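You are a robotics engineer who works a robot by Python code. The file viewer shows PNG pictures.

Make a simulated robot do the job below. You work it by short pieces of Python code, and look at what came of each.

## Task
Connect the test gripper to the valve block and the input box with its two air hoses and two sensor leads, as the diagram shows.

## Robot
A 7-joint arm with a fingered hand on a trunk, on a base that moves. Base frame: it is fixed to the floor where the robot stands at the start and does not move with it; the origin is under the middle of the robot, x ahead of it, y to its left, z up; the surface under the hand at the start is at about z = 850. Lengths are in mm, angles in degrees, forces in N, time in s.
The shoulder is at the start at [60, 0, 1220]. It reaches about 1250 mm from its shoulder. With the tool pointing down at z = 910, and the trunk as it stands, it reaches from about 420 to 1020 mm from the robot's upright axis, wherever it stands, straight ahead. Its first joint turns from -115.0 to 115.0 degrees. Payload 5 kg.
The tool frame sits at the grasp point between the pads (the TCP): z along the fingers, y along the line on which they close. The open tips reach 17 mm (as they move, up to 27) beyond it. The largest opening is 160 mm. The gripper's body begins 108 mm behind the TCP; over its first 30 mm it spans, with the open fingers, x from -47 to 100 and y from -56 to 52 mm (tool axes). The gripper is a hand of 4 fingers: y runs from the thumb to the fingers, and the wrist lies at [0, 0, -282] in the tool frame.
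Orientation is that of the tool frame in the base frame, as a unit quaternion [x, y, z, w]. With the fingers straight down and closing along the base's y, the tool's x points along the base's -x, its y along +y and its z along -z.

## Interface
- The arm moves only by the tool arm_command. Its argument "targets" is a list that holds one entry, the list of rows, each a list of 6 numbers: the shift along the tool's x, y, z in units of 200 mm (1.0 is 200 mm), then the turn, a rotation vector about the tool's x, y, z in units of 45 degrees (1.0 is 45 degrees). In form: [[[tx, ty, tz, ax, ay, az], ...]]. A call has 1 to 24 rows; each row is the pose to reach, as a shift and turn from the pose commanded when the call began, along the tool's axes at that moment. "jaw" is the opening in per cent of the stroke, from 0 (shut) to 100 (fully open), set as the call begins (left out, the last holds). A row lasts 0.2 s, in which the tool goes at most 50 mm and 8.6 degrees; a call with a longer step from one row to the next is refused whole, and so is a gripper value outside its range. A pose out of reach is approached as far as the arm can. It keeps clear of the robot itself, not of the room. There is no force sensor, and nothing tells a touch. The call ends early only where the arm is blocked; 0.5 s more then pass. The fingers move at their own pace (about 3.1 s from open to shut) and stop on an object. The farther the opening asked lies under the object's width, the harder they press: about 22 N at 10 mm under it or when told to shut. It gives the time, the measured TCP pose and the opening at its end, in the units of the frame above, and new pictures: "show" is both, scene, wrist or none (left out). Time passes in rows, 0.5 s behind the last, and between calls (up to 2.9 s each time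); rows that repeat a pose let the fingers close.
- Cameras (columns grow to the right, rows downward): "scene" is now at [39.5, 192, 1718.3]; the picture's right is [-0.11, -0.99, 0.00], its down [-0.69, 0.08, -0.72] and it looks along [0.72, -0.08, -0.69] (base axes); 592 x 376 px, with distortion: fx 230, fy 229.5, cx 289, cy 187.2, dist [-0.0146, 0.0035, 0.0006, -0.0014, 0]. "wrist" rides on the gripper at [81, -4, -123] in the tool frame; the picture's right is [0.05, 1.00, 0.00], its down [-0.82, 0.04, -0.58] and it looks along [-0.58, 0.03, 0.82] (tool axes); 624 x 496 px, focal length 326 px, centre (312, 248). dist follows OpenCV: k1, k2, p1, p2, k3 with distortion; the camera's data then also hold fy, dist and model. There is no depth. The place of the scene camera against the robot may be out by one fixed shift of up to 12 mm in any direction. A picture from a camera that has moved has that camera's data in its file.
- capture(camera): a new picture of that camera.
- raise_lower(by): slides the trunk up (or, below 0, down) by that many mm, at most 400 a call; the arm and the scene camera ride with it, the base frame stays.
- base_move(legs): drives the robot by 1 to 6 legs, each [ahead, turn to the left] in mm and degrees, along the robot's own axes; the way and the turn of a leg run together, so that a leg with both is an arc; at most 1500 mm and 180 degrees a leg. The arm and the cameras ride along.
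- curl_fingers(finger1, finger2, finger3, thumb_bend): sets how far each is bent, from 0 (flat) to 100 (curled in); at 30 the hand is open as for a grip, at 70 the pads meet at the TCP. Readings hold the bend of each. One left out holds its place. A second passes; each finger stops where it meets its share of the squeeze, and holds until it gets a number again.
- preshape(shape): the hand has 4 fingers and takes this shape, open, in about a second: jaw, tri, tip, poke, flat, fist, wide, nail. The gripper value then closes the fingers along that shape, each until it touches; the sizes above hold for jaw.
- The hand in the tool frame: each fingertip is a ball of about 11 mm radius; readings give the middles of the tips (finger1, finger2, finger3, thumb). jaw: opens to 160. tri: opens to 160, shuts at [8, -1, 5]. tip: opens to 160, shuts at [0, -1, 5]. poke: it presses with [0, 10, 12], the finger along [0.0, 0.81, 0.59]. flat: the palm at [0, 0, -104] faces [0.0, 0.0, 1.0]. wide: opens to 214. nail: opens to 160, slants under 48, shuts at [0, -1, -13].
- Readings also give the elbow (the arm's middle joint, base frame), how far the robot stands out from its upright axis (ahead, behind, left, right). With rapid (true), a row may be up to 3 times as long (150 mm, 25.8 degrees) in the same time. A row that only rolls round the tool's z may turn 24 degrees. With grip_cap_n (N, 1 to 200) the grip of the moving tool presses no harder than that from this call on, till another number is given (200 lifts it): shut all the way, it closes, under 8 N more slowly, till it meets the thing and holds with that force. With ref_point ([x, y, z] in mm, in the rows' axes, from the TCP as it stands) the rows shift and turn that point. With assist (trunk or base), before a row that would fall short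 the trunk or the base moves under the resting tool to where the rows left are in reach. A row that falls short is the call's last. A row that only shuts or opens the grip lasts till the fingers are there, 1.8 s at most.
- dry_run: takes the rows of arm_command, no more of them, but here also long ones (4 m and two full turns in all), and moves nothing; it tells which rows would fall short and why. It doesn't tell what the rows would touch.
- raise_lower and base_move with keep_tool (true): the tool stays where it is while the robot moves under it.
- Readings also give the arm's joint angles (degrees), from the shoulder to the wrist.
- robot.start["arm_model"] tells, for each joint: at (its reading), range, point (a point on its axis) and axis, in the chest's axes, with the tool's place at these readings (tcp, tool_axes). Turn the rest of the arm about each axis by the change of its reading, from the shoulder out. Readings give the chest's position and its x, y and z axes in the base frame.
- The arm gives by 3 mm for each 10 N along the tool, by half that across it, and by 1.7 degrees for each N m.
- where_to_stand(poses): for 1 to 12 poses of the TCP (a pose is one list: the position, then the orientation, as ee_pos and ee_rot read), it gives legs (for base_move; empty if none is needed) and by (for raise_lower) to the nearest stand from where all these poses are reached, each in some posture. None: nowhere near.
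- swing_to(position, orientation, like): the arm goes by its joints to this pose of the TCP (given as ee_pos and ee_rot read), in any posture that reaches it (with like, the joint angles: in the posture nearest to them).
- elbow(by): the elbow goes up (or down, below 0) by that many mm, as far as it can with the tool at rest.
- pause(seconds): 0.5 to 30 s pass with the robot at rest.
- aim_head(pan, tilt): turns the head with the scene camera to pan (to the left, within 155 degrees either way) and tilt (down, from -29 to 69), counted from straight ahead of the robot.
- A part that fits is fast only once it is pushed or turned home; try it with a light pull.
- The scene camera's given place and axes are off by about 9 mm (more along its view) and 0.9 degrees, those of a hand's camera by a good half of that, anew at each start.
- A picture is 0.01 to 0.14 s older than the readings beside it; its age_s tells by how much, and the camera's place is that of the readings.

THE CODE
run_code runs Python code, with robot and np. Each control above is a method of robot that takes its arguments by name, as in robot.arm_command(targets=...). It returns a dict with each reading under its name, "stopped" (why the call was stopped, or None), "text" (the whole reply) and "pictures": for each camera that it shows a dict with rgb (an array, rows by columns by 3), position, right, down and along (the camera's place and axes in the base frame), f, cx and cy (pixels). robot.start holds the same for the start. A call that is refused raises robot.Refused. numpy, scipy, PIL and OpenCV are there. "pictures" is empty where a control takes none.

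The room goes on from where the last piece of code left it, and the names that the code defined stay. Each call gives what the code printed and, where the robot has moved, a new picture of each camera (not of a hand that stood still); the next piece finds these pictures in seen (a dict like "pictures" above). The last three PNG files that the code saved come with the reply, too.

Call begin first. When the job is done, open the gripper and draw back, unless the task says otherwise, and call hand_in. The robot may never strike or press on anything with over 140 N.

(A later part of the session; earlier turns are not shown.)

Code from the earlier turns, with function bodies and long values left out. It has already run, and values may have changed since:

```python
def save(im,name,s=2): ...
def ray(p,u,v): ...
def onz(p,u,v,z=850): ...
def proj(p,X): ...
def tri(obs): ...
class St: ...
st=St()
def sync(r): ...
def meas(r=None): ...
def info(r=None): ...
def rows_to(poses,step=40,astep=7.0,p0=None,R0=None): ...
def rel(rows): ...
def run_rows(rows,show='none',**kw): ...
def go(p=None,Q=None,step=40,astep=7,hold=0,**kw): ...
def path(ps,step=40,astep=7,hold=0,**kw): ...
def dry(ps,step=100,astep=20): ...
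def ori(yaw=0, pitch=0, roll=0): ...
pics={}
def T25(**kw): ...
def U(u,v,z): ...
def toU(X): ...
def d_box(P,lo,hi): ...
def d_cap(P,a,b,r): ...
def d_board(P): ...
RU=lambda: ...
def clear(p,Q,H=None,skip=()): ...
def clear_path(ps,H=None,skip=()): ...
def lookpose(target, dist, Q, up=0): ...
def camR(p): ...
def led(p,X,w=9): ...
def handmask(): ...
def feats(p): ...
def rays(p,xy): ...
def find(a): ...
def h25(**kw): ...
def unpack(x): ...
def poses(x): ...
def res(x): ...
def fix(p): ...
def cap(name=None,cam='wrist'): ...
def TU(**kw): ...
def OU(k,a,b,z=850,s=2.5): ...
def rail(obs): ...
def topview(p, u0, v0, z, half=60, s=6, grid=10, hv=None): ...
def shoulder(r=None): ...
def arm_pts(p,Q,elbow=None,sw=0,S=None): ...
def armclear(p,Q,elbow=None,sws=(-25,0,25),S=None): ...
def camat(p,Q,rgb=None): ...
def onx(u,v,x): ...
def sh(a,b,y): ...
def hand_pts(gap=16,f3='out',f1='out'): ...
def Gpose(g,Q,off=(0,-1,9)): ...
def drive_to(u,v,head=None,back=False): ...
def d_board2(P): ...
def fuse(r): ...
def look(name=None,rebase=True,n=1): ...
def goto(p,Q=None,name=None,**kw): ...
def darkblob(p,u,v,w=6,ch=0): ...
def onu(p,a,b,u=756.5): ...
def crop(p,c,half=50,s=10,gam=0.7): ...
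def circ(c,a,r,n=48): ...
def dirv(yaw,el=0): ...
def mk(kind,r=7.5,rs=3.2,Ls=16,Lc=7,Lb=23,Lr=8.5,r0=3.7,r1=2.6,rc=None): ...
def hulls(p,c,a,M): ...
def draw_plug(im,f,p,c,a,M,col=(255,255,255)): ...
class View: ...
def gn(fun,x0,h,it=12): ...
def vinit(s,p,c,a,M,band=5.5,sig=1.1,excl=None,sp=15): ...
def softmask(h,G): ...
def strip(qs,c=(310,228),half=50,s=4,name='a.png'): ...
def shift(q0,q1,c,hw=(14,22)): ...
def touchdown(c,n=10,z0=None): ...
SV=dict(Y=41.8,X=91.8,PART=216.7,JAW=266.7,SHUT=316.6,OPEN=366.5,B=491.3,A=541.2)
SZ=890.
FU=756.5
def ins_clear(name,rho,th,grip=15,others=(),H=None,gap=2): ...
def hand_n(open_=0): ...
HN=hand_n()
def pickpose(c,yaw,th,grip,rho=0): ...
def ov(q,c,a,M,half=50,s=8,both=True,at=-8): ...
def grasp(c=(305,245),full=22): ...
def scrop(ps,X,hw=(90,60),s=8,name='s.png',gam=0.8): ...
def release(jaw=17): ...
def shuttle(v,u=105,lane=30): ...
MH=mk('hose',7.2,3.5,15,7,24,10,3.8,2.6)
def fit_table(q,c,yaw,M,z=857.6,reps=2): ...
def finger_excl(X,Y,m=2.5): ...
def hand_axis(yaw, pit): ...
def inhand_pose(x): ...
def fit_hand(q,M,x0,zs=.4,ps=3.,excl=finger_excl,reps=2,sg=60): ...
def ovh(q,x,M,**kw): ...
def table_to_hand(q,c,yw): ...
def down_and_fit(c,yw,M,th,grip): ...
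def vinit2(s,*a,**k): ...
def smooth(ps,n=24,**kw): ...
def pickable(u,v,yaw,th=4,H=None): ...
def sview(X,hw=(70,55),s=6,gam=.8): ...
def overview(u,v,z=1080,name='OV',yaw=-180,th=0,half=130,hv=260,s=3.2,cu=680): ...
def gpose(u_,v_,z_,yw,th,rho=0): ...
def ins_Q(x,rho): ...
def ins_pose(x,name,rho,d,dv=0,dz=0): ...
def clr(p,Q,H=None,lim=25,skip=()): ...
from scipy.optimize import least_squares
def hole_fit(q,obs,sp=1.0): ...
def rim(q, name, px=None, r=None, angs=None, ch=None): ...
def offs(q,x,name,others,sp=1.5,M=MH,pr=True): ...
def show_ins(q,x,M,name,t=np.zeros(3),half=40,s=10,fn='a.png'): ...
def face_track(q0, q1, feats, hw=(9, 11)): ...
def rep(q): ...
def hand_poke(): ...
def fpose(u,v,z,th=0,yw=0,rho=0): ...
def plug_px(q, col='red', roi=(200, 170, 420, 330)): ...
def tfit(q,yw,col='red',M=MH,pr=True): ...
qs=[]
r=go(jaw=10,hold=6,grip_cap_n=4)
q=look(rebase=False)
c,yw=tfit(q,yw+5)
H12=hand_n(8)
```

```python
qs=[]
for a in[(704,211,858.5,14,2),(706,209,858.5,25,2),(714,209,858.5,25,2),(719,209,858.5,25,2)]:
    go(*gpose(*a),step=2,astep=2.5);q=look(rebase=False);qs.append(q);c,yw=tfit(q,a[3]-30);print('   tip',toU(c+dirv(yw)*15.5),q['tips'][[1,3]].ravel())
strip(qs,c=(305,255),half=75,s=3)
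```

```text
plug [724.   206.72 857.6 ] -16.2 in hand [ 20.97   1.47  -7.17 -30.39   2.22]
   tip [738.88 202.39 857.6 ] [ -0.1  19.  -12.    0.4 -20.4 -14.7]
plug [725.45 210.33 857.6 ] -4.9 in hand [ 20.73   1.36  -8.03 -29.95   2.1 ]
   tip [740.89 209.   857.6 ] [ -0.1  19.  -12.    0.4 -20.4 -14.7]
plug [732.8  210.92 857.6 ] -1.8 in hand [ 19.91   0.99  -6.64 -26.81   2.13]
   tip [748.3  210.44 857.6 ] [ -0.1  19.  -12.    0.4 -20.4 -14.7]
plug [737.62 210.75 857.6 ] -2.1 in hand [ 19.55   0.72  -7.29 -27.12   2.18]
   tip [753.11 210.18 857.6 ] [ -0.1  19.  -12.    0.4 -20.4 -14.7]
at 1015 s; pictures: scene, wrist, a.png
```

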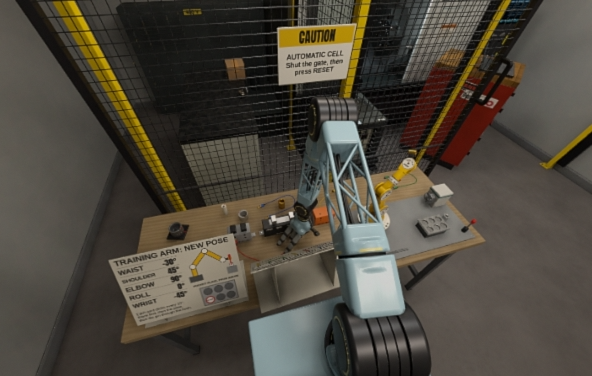

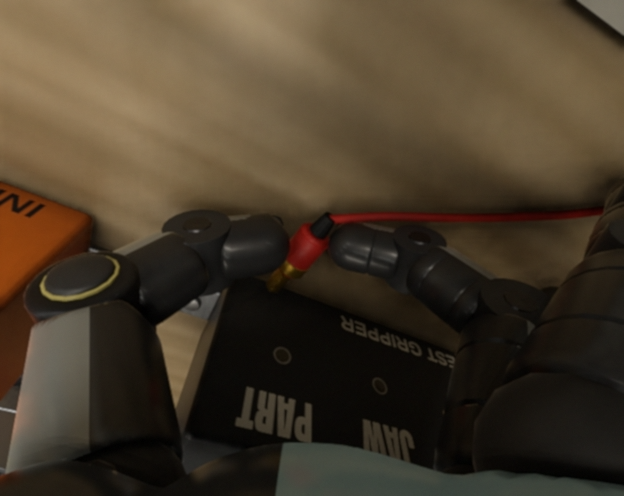

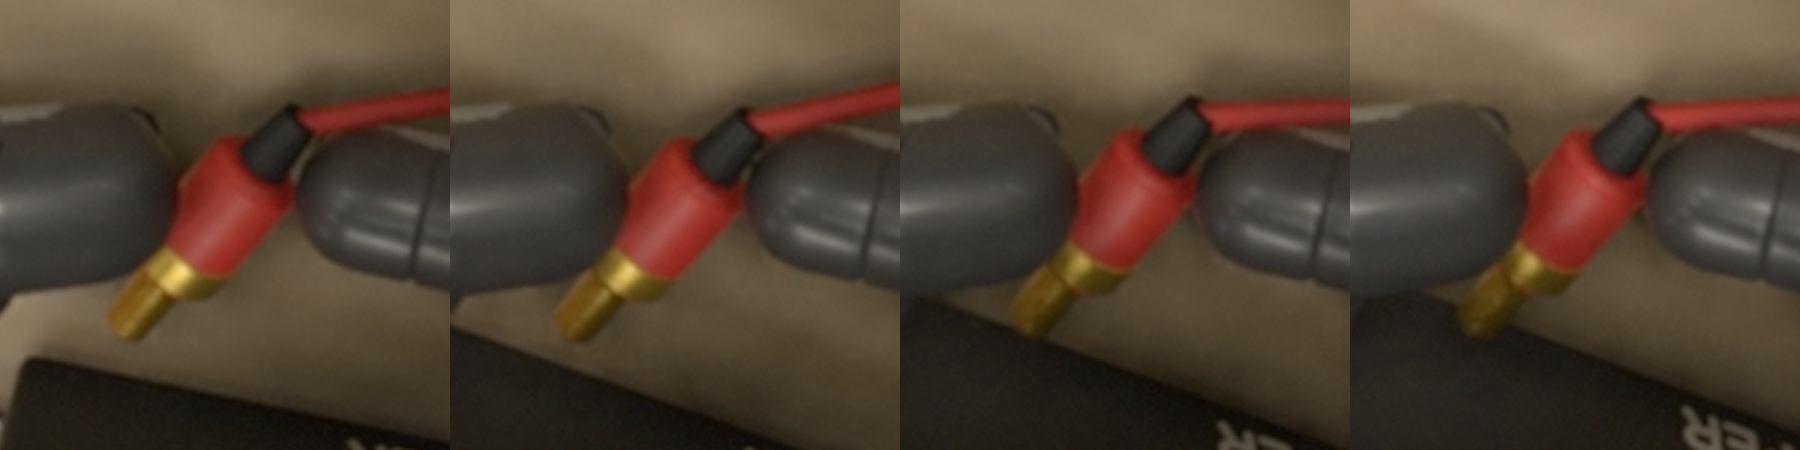

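```python
qs=[]
for a in[(722.5,209,858.5,25,2),(724.5,207.5,858.5,21,2),(726,205.5,858.5,17,2),(727,203.5,858.5,15,2)]:
    go(*gpose(*a),step=1,astep=1.5);q=look(rebase=False);qs.append(q);c,yw=tfit(q,yw+2);print('   tip',toU(c+dirv(yw)*15.5),q['tips'][[1,3]].ravel(),toU(q['ee'][0]-st.p))
strip(qs,c=(305,255),half=75,s=3)
```

```text
plug [739.8  210.11 857.6 ] -2.7 in hand [ 18.13   0.79  -6.78 -27.7    2.18]
   tip [755.28 209.38 857.6 ] [  0.7  18.5 -10.8   0.4 -20.4 -14.7] [ 0.11 -0.13  1.02]
plug [740.04 208.88 857.6 ] 1.9 in hand [ 15.45  -0.32  -7.87 -18.96   2.1 ]
   tip [755.53 209.4  857.6 ] [  0.2  17.6 -11.8  -1.1 -20.6 -12.9] [ 0.51 -0.25 -0.07]
plug [738.83 204.63 857.6 ] -4.4 in hand [ 13.06  -0.76  -7.43 -21.69   2.1 ]
   tip [754.28 203.44 857.6 ] [  0.2  17.6 -11.8  -1.1 -20.6 -12.9] [-0.01 -0.59  0.37]
plug [739.48 203.85 857.6 ] -5.9 in hand [ 12.77  -0.48  -7.13 -21.26   1.99]
   tip [754.9  202.24 857.6 ] [  0.2  17.6 -11.8  -1.1 -20.6 -12.9] [-0.01  0.67  0.67]
at 1022 s; pictures: scene, wrist, a.png
```

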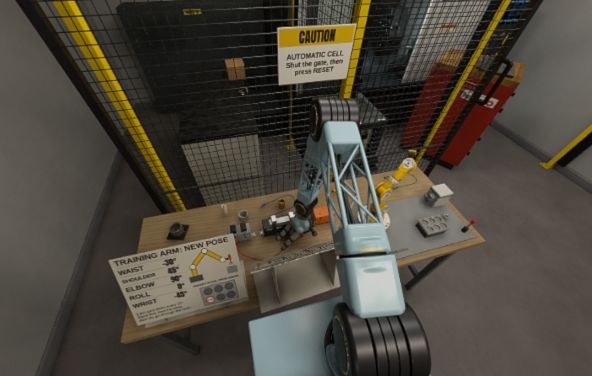

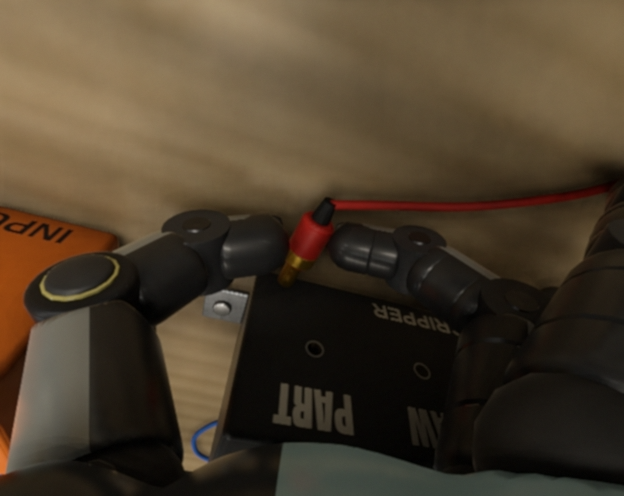

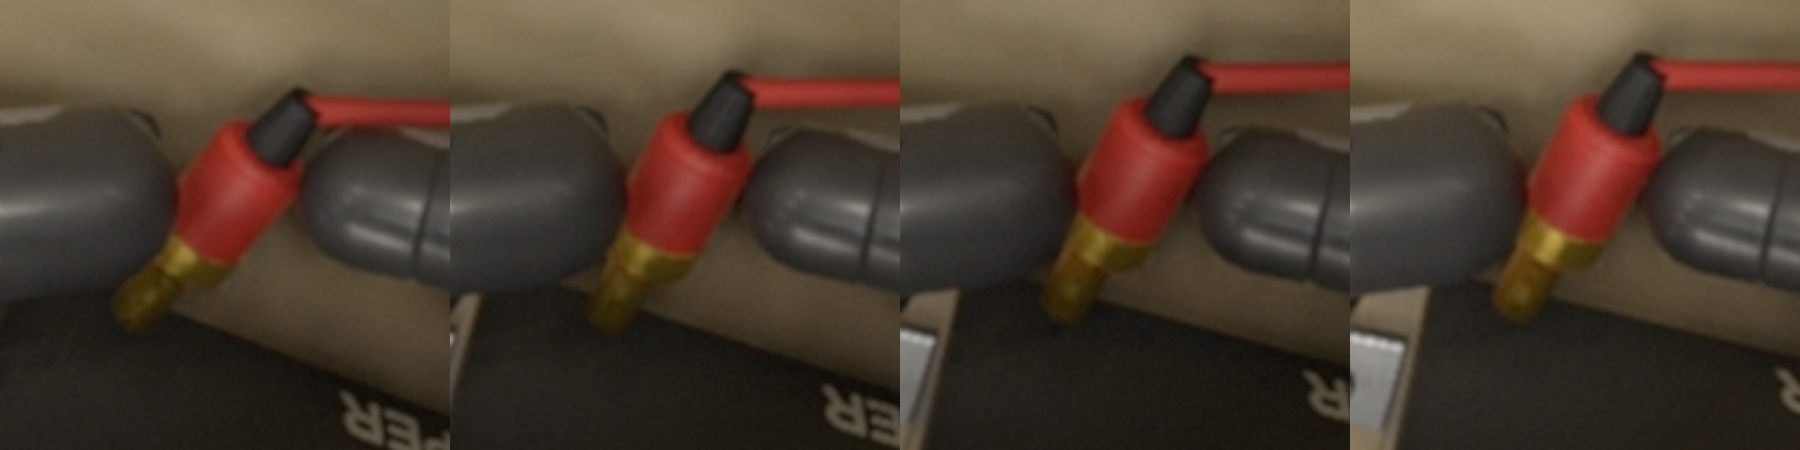

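```python
qs=[]
go(*gpose(726,203.5,856.5,15,2),step=1);q=look(rebase=False);qs.append(q);c,yw=tfit(q,yw)
r=go(jaw=0,hold=8,grip_cap_n=4);q=look(rebase=False);qs.append(q);c,yw=tfit(q,yw+8);print(r['width'],q['tips'].ravel())
r=go(jaw=0,hold=8,grip_cap_n=10);q=look(rebase=False);qs.append(q);c,yw=tfit(q,yw+3);print(r['width'],q['tips'].ravel())
strip(qs,c=(305,250),half=60,s=4)
```

```text
plug [739.53 202.95 857.6 ] -6.4 in hand [ 12.77  -0.6   -8.34 -21.6    1.94]
plug [739.46 212.17 857.6 ] 15.0 in hand [12.88 -0.06 -5.98 -0.36  2.26]
10.9 [ 29.5 119.2  -9.7   0.1  14.4 -12.9 -30.1 109.6  -3.9  -0.1 -18.3 -13.7]
plug [738.78 210.4  857.6 ] 14.6 in hand [12.64  0.1  -6.31 -0.7   2.02]
9.0 [ 30.3 118.5 -10.4   0.1  14.4 -12.9 -30.4 111.5  -5.   -0.6 -16.8 -13.5]
at 1029 s; pictures: scene, wrist, a.png
```

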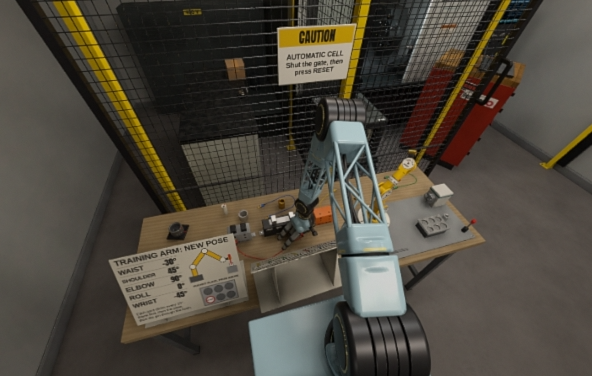

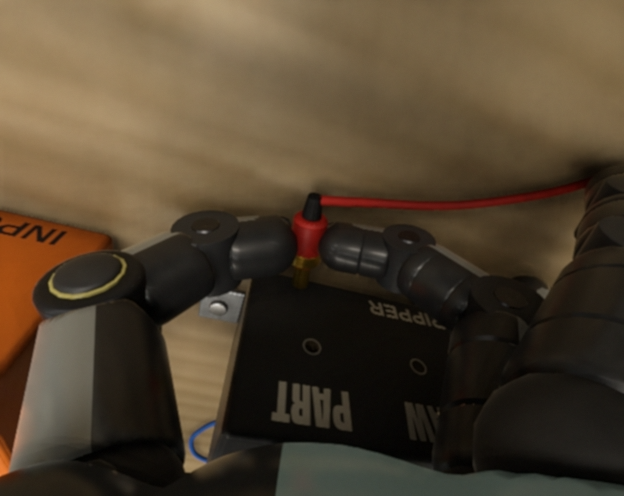

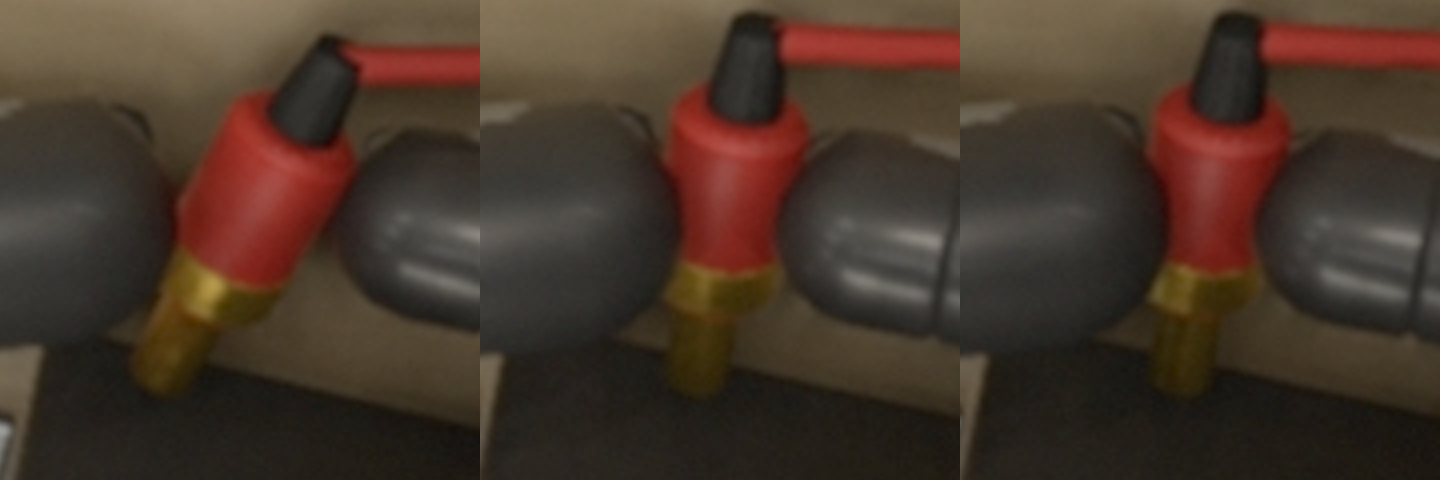

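```python
go(st.p+U(-4,0,12),step=4)
r=go(jaw=0,grip_cap_n=22,hold=8);print(r['width'],r['fingertips'])
robot.curl_fingers(finger1=0,finger3=0);robot.pause(seconds=3)
go(*gpose(712,230,885,5,3),step=10)
q=look(rebase=False);print(st.r['bend'],q['tips'])
x=fit_hand(q,MH,[12.7,-1.5,-8.4,0,2]);print(x)
save(ovh(q,x,MH),'a.png',1)
```

```text
4.2 [[28.9, 107.2, -0.9], [0.1, 13.2, -11.4], [-29.6, 97.1, 3.5], [0.0, -14.7, -12.5]]
[2.0, 73.0, 1.0, 60.0] [[ 30.4 122.7 -12.8]
 [  0.1  13.2 -11.4]
 [-30.5 125.2 -15.1]
 [  0.  -14.7 -12.5]]
[ 9.57  0.19 -7.95  2.53  5.21]
at 1038 s; pictures: scene, wrist, a.png
```

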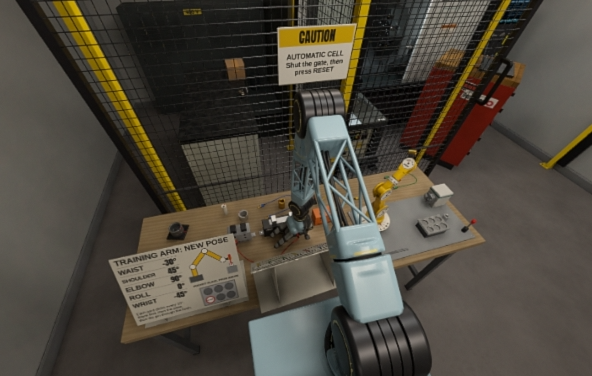

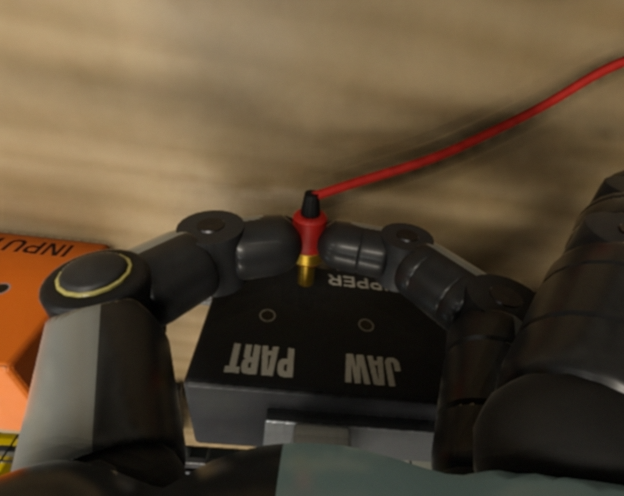

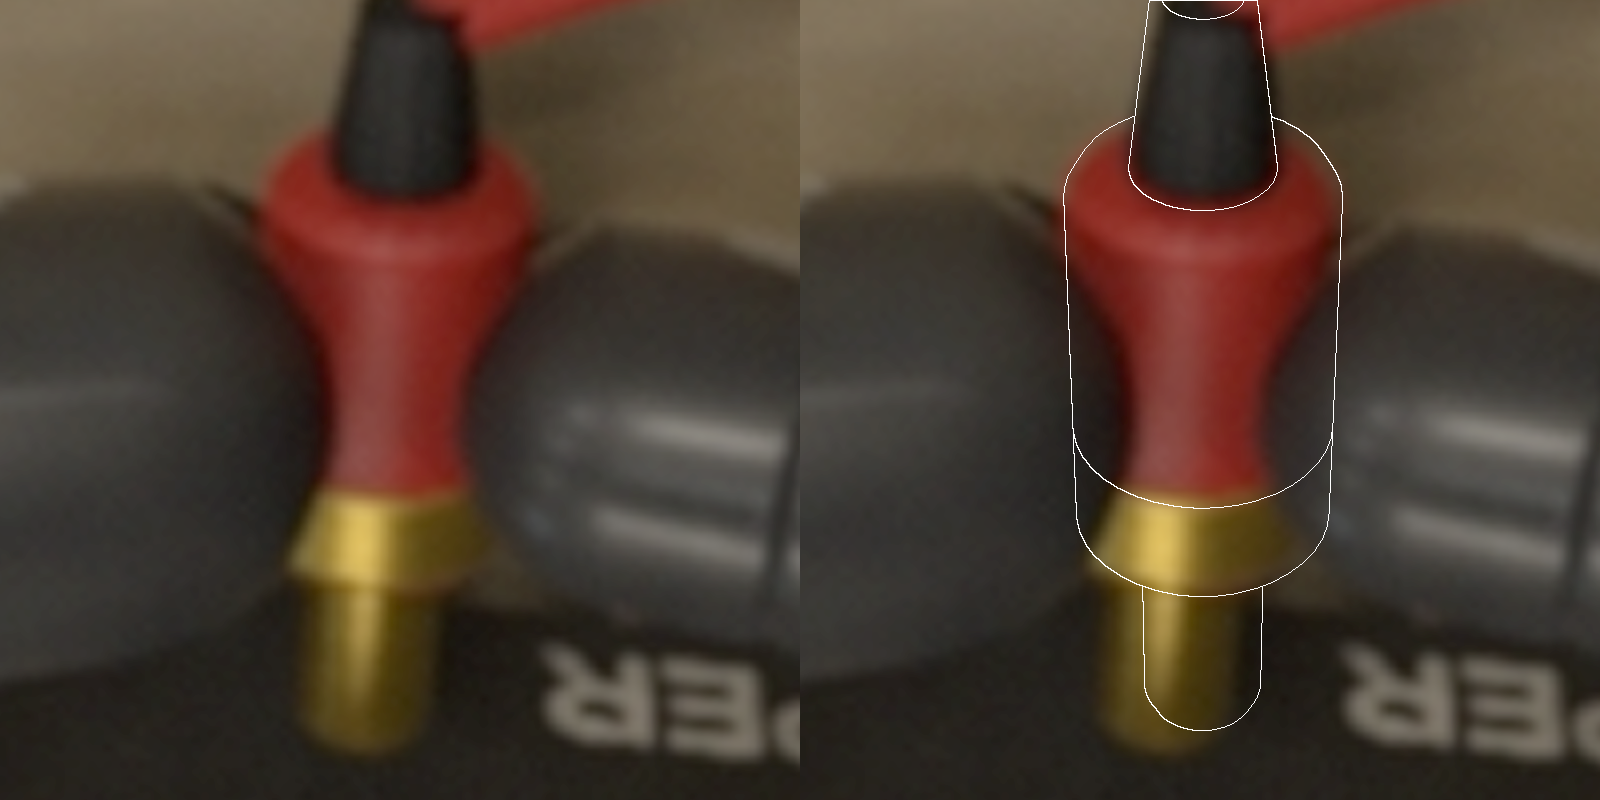

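```python
go(*gpose(702,262,864,8,4),step=6);go(*gpose(702,262,857,8,4),step=2)
qs=[];q=look(rebase=False);qs.append(q);c,yw=tfit(q,8);print(toU(q['ee'][0]-st.p))
r=go(jaw=8.5,hold=6,grip_cap_n=10);q=look(rebase=False);qs.append(q);c,yw=tfit(q,yw);print(r['width'],q['tips'].ravel(),toU(q['ee'][0]-st.p))
go(*gpose(699,261.6,856,8,4),step=1.5);q=look(rebase=False);qs.append(q);c,yw=tfit(q,yw);print(toU(q['ee'][0]-st.p))
strip(qs,c=(305,245),half=60,s=4)
```

```text
plug [716.26 265.81 857.6 ] 9.2 in hand [12.59 -0.09 -5.41  1.04  3.89]
[1.8  0.33 3.88]
plug [713.77 268.43 857.6 ] 24.2 in hand [13.09 -0.53 -8.54 16.05  3.87]
13.9 [ 30.2 122.6 -12.9   0.2  18.1 -11.  -30.5 125.2 -15.1   0.4 -18.2 -12.7] [-0.05  0.08  0.75]
plug [712.39 267.74 857.6 ] 21.2 in hand [13.88 -0.84 -9.02 13.13  3.81]
[0.54 0.46 1.28]
at 1045 s; pictures: scene, wrist, a.png
```

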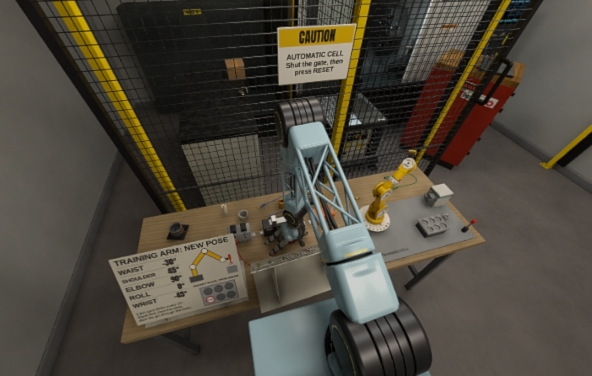

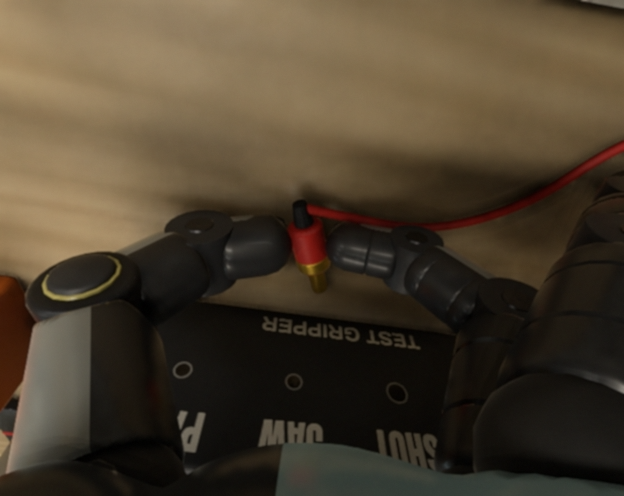

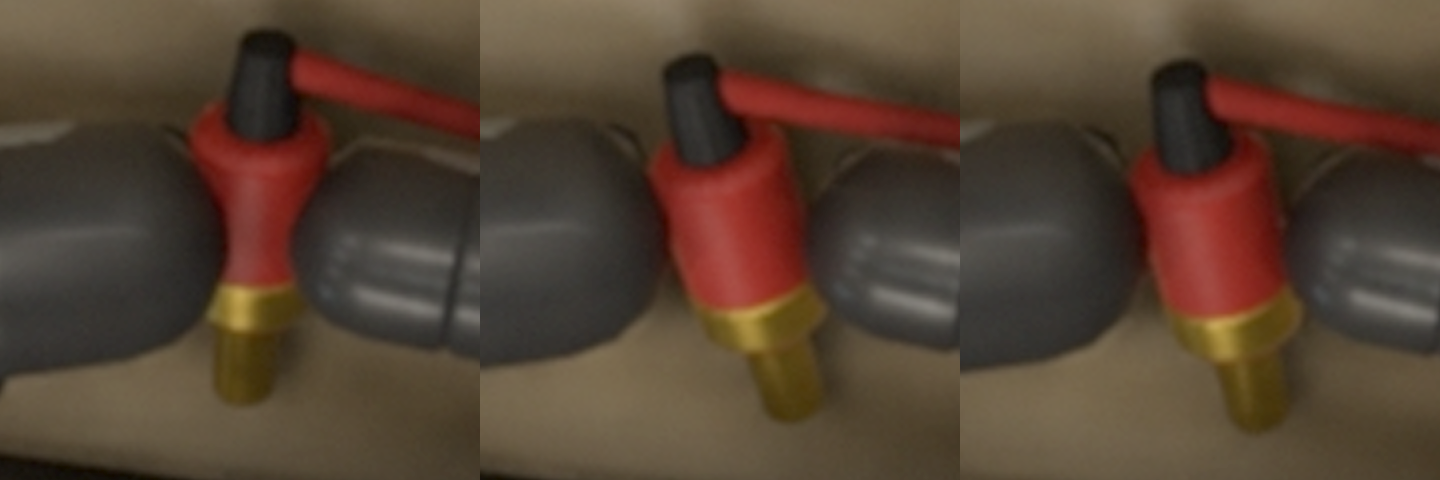

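```python
qs=[]
go(*gpose(696,261.2,855.5,8,4),step=1.5);go(*gpose(696,261.2,854.5,8,4));q=look(rebase=False);qs.append(q);c,yw=tfit(q,yw);print(toU(q['ee'][0]-st.p))
r=go(jaw=0,hold=8,grip_cap_n=4);q=look(rebase=False);qs.append(q);c,yw=tfit(q,10);print(r['width'],q['tips'].ravel(),toU(q['ee'][0]-st.p))
r=go(jaw=0,hold=6,grip_cap_n=10);q=look(rebase=False);qs.append(q);c,yw=tfit(q,yw);print(r['width'],q['tips'].ravel(),toU(q['ee'][0]-st.p))
strip(qs,c=(305,245),half=60,s=4)
```

```text
plug [711.37 268.02 857.6 ] 20.8 in hand [14.28 -0.76 -8.39 12.67  3.89]
[2.09 0.99 3.4 ]
plug [709.63 267.48 857.6 ] 16.2 in hand [13.8  -1.64 -9.5   8.06  4.15]
11.6 [ 29.9 116.8  -8.2  -0.7  15.  -12.5 -29.8 112.   -5.6   0.4 -18.5 -15.4] [0.36 2.82 2.35]
plug [711.27 267.58 857.6 ] 13.8 in hand [14.26 -1.24 -8.22  5.54  4.18]
8.8 [ 30.  115.2  -6.4   0.2  14.2 -11.2 -29.8 109.5  -2.5  -0.1 -16.7 -14.6] [1.37 2.99 3.62]
at 1055 s; pictures: scene, wrist, a.png
```

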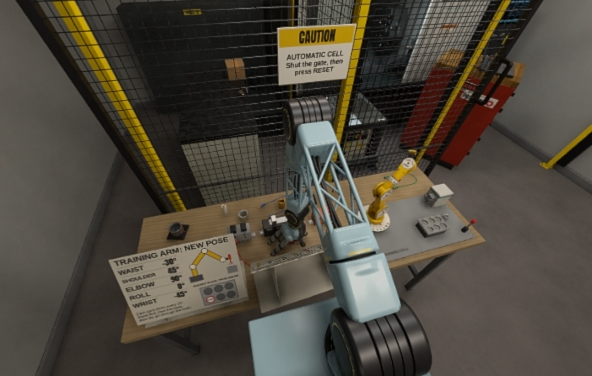

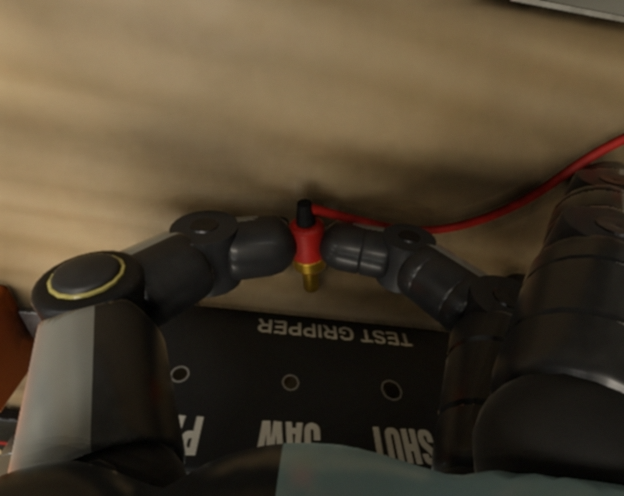

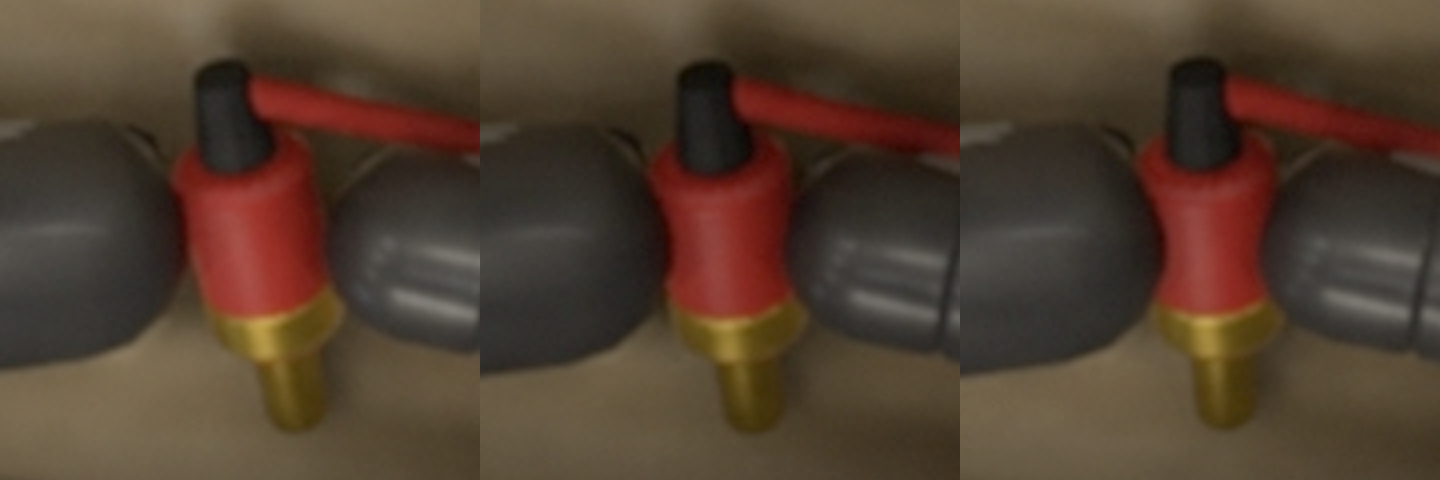

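```python
go(st.p+U(0,0,16),step=4)
r=go(jaw=0,grip_cap_n=22,hold=8);print(r['width'],r['fingertips'])
robot.curl_fingers(finger1=0,finger3=0);robot.pause(seconds=3)
go(*gpose(706,280,900,3,4),step=10)
q=look(rebase=False);print(st.r['bend'],q['tips'])
x=fit_hand(q,MH,[14.2,-1.4,-8.5,4,4]);print(x)
save(ovh(q,x,MH),'a.png',1)
```

```text
7.7 [[30.2, 105.4, -0.4], [0.2, 14.2, -11.2], [-31.1, 95.1, 3.8], [-0.3, -16.2, -13.8]]
[10.0, 73.0, 1.0, 59.0] [[ 30.  112.8  -4.7]
 [  0.2  14.2 -11.2]
 [-29.8 124.1 -14.2]
 [ -0.3 -16.2 -13.8]]
[13.86 -1.09 -8.46  3.84  3.41]
at 1068 s; pictures: scene, wrist, a.png
```

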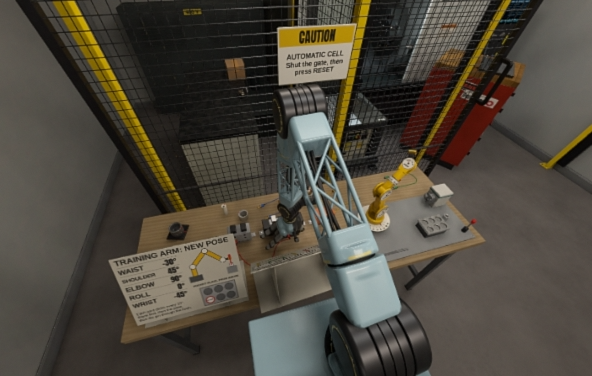

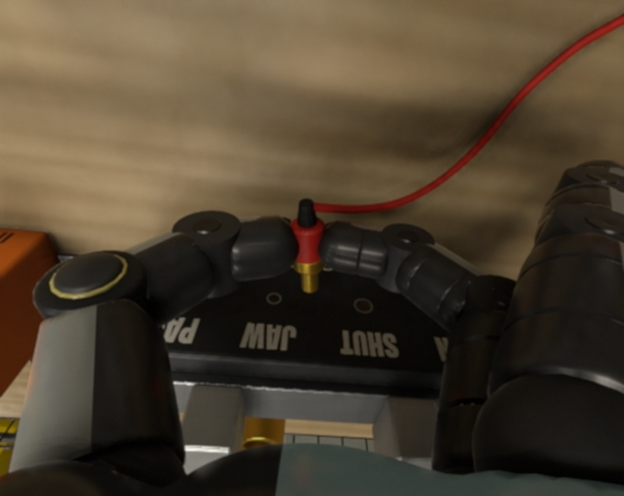

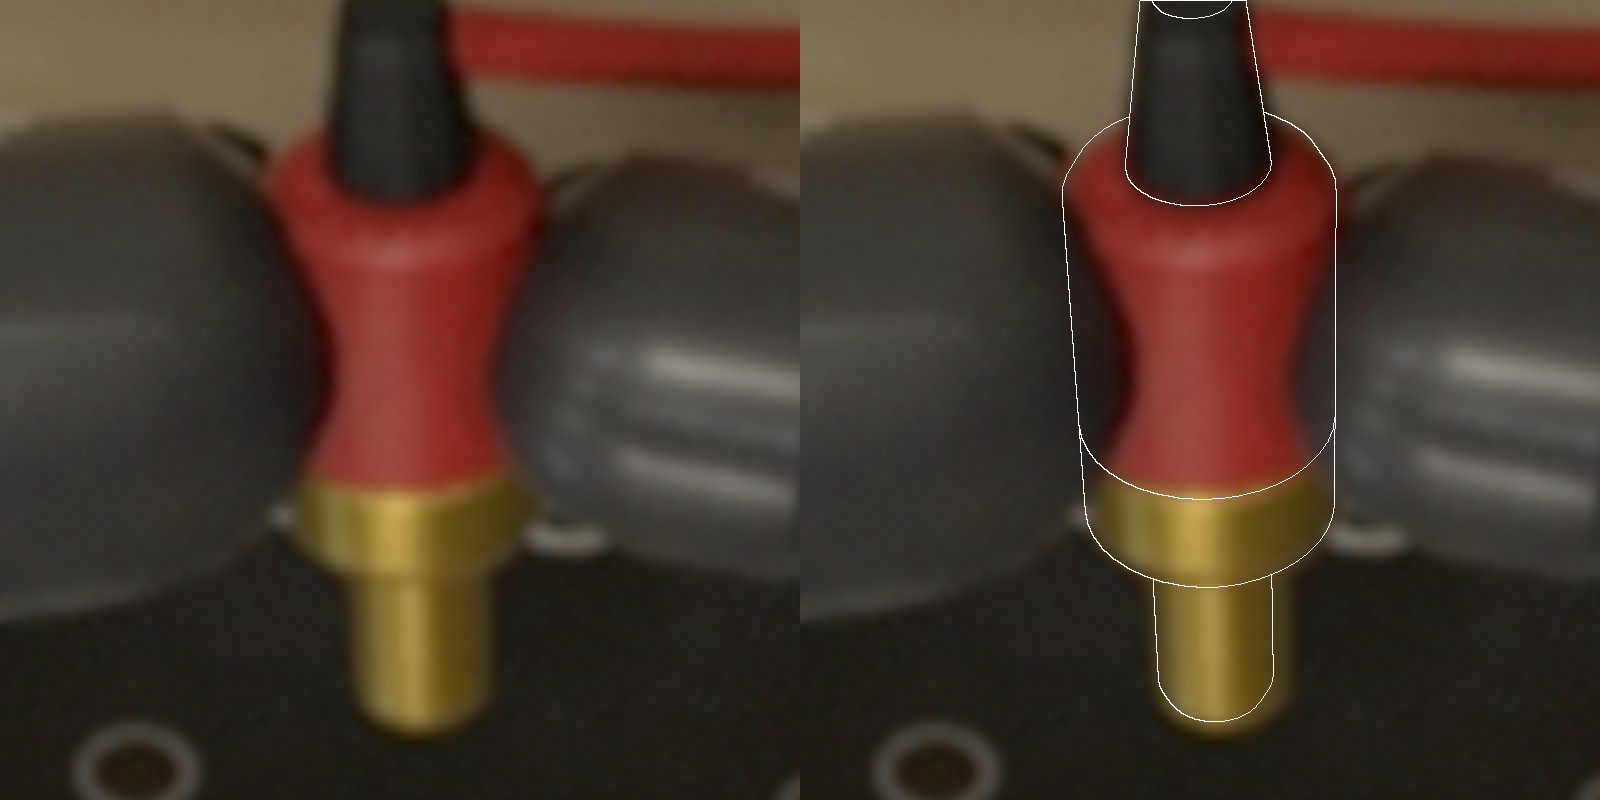

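```python
MH['tip']=16;MH['segs'][0]=([(0,3.95),(14.8,3.95),(15.6,3.6),(16,2.9)],0)
x=fit_hand(q,MH,x);print(x)
xh=x.copy();rho=28
for r_ in(20,24,28,32): print(r_,clr(*ins_pose(xh,'B',r_,8)))
w1=gpose(708,330,925,0,4,15);w2=gpose(706,430,915,-2,4,rho);w3=ins_pose(xh,'B',rho,27)
print(clear_path([w1,w2,w3],HN),armclear(*w3))
path([w1,w2,w3],step=15,astep=4)
q=look('B0',rebase=False);x=fit_hand(q,MH,xh);print(x)
d=offs(q,xh,'B','B');show_ins(q,xh,MH,'B',half=50,s=8)
```

```text
[13.83 -0.85 -8.29  4.4   5.02]
20 {'grip': 20.4, 'valve': 1.2, 'table': 22.9}
24 {'grip': 19.7, 'valve': 3.8, 'table': 19.9}
28 {'grip': 19.3, 'valve': 6.8, 'table': 17.1}
32 {'grip': 18.7, 'valve': 8.1, 'table': 14.2}
(12.4, 'valve') [(84, 'board2'), (110, 'board2'), (118, 'board2')]
[13.46 -0.6  -8.26  5.22  7.01]
t [-0.25  1.2   0.29] hole-tip [11.55  2.48  1.67] axis [0.29 0.33] res [-0.02  0.01]
at 1072 s; pictures: scene, wrist, a.png
```

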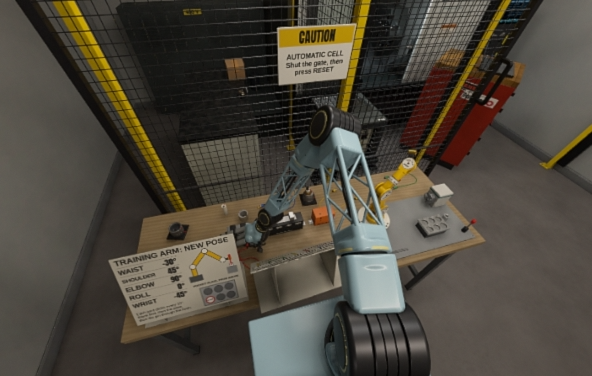

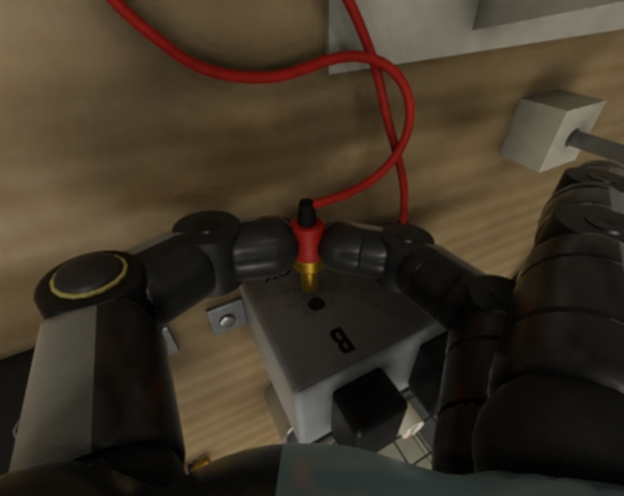

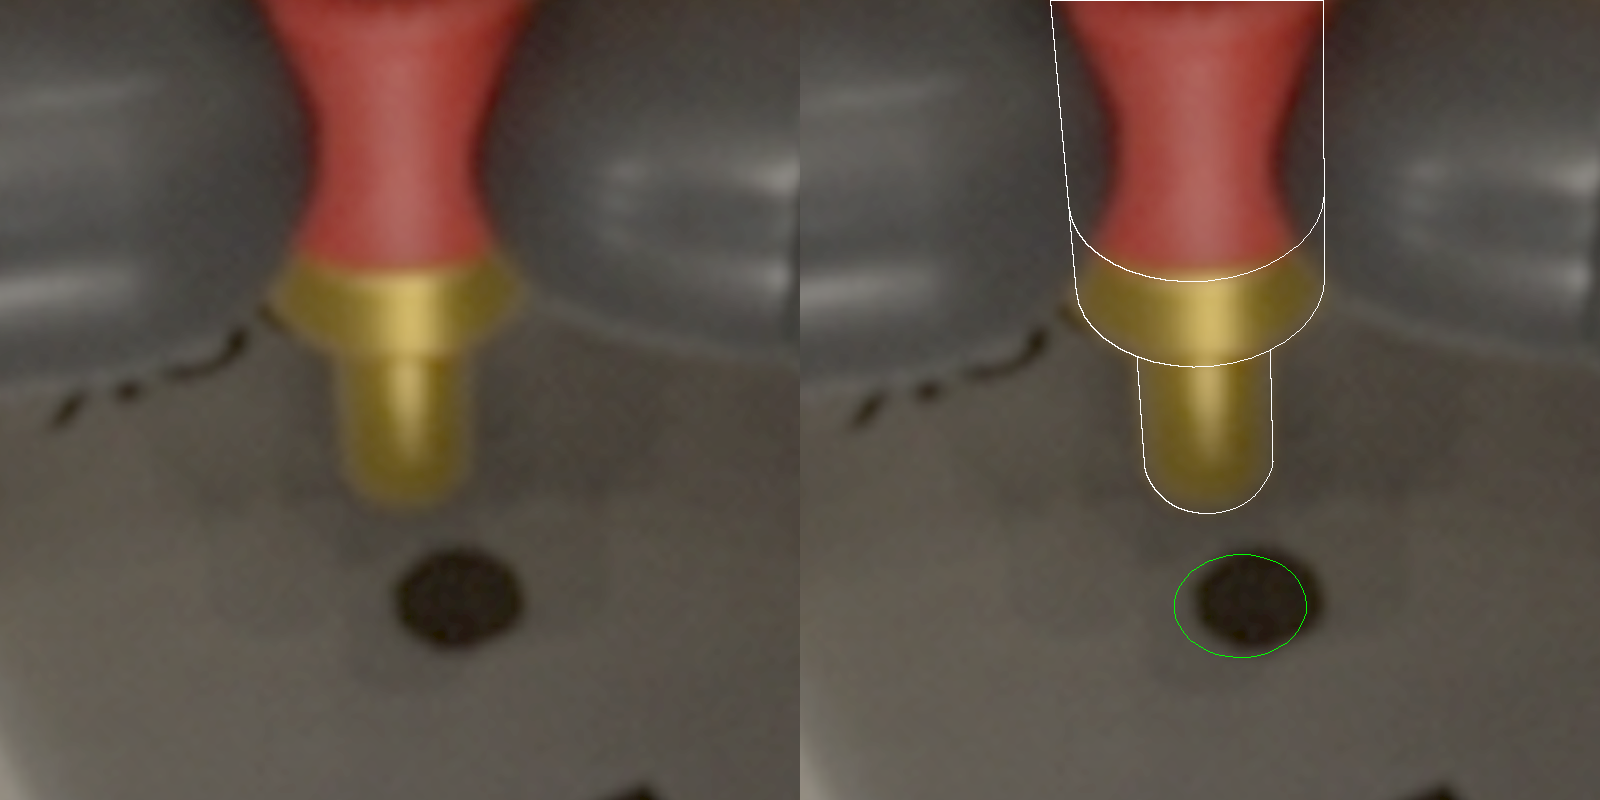

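```python
def hole_fit(q,obs,sp=1.0,t0=np.zeros(3)):
    def f(t):
        r=[(proj(q,U(FU+t[0],SV[k]+t[1],SZ+t[2]))[0]-px)/0.25 for k,px in obs.items()]
        return np.r_[np.concatenate(r),(t-t0)/sp]
    s=least_squares(f,np.zeros(3));return s.x,s.fun
T0=np.array([-1.6,0.6,1.0])
def offs(q,x,name,others,sp=1.0,M=MH,pr=True):
    obs={k:rim(q,k)[0] for k in others};t,f=hole_fit(q,obs,sp,T0)
    c,a=inhand_pose(x);p_,Q_=q['ee'];tip=toU(Q_.apply(c+a*M['tip'])+p_);aw=toU(Q_.apply(a))
    d=np.array([FU,SV[name],SZ])+t-tip;q['t']=t
    if pr: print('t',t,'read-cmd',toU(p_-q['cmd'][0]),'hole-tip',d,'axis',np.degrees(aw[1:]),'res',f[:-3]*.25)
    return d
xh=np.array([13.8,-0.8,-8.5,4.7,4.8])
d=offs(q,xh,'B','B')
go(st.p+U(d[0]-7,d[1],d[2]),ins_Q(xh,rho),step=3)
q=look('B1',rebase=False);d=offs(q,xh,'B','B');show_ins(q,xh,MH,'B',q['t'])
```

```text
t [-1.49  0.73  1.22] read-cmd [-0.78 -1.44 -1.56] hole-tip [10.35  1.97  2.21] axis [0.46 0.66] res [-0.01 -0.01]
t [-1.13  0.64  1.61] read-cmd [-0.49 -0.29  0.06] hole-tip [ 7.06 -0.99 -1.  ] axis [-0.01  0.23] res [-0.01 -0.02]
at 1073 s; pictures: scene, wrist, a.png
```

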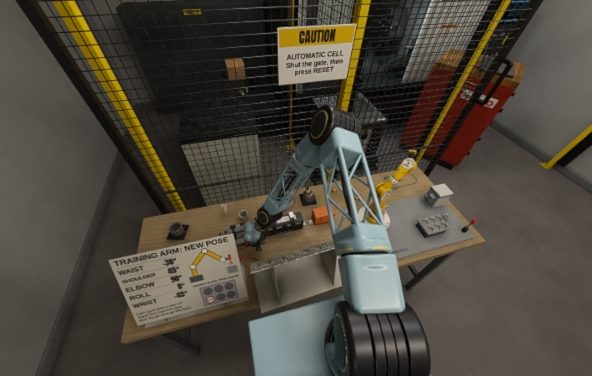

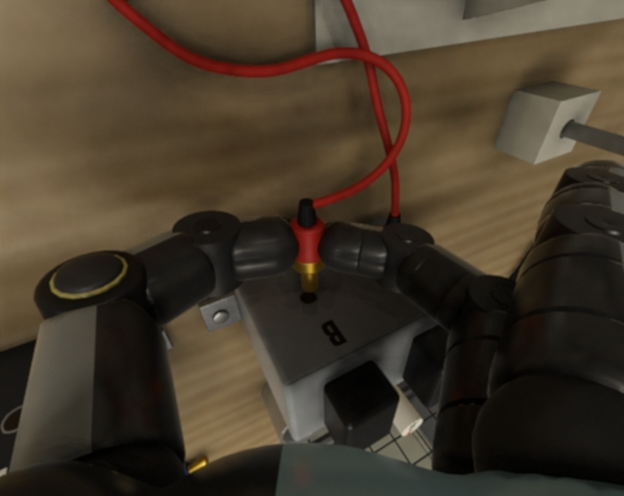

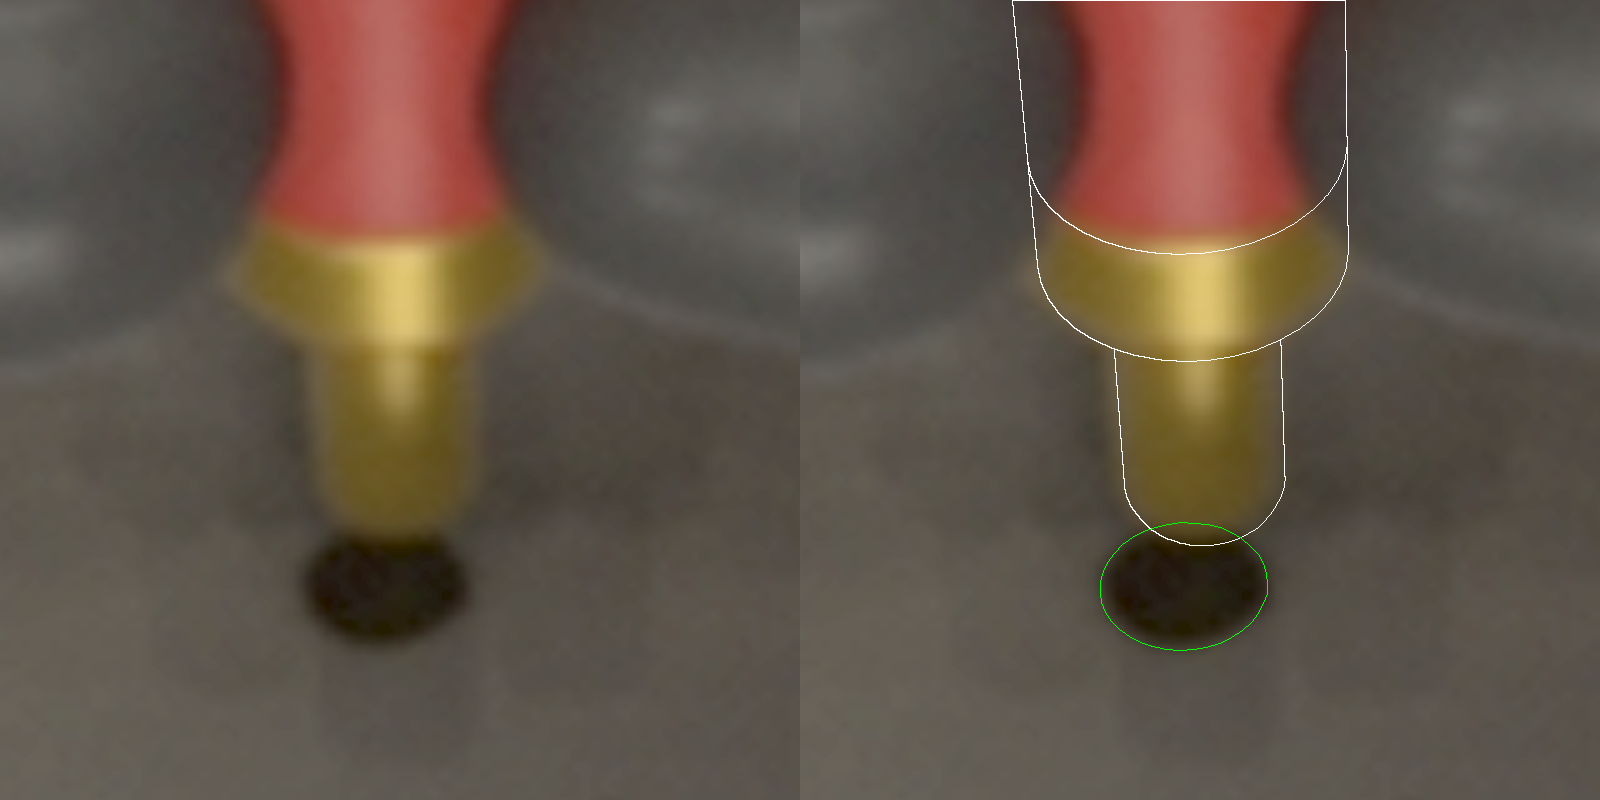

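```python
q0=pics['B1'];FB=[(334,333)]
def step_in(du,dv=0,dz=0,feat=None):
    go(st.p+U(du,dv,dz));q=look(rebase=False)
    s1=shift(q0,q,bootpx,(10,10));ft=face_track(q0,q,feat or FB,(11,13))[0]
    # true travel of the hand from the tracked face feature
    print('cmd',toU(q['cmd'][0]-q0['cmd'][0]),'lag',toU(q['ee'][0]-q['cmd'][0]),'boot',s1,'feat',ft[0]-np.array((feat or FB)[0]),ft[1],'rot',np.degrees((st.R.inv()*q['ee'][1]).as_rotvec()))
    return q
bootpx=(305,212)
qs=[step_in(2.5,-0.5,-0.7),step_in(2),step_in(2),step_in(2)]
strip(qs,c=(308,275),half=35,s=6)
```

```text
cmd [ 2.5 -0.5 -0.7] lag [-0.09 -0.32  0.09] boot [-0.04 -0.05] feat [ 1.86 -4.4 ] 1.0 rot [-0.04 -0.21 -0.11]
cmd [ 4.5 -0.5 -0.7] lag [ 0.38 -0.33 -1.35] boot [-0.09 -0.01] feat [ 2.36 -4.97] 0.99 rot [ 0.04 -0.24 -0.08]
cmd [ 6.5 -0.5 -0.7] lag [-1.35  0.04 -1.23] boot [-0.   -0.44] feat [ 1.48 -6.23] 0.99 rot [-0.02 -0.17 -0.03]
cmd [ 8.5 -0.5 -0.7] lag [-1.96  0.67  0.19] boot [-0.1  -0.59] feat [ 1.34 -8.41] 0.99 rot [ 0.04 -0.15 -0.08]
at 1077 s; pictures: scene, wrist, a.png
```

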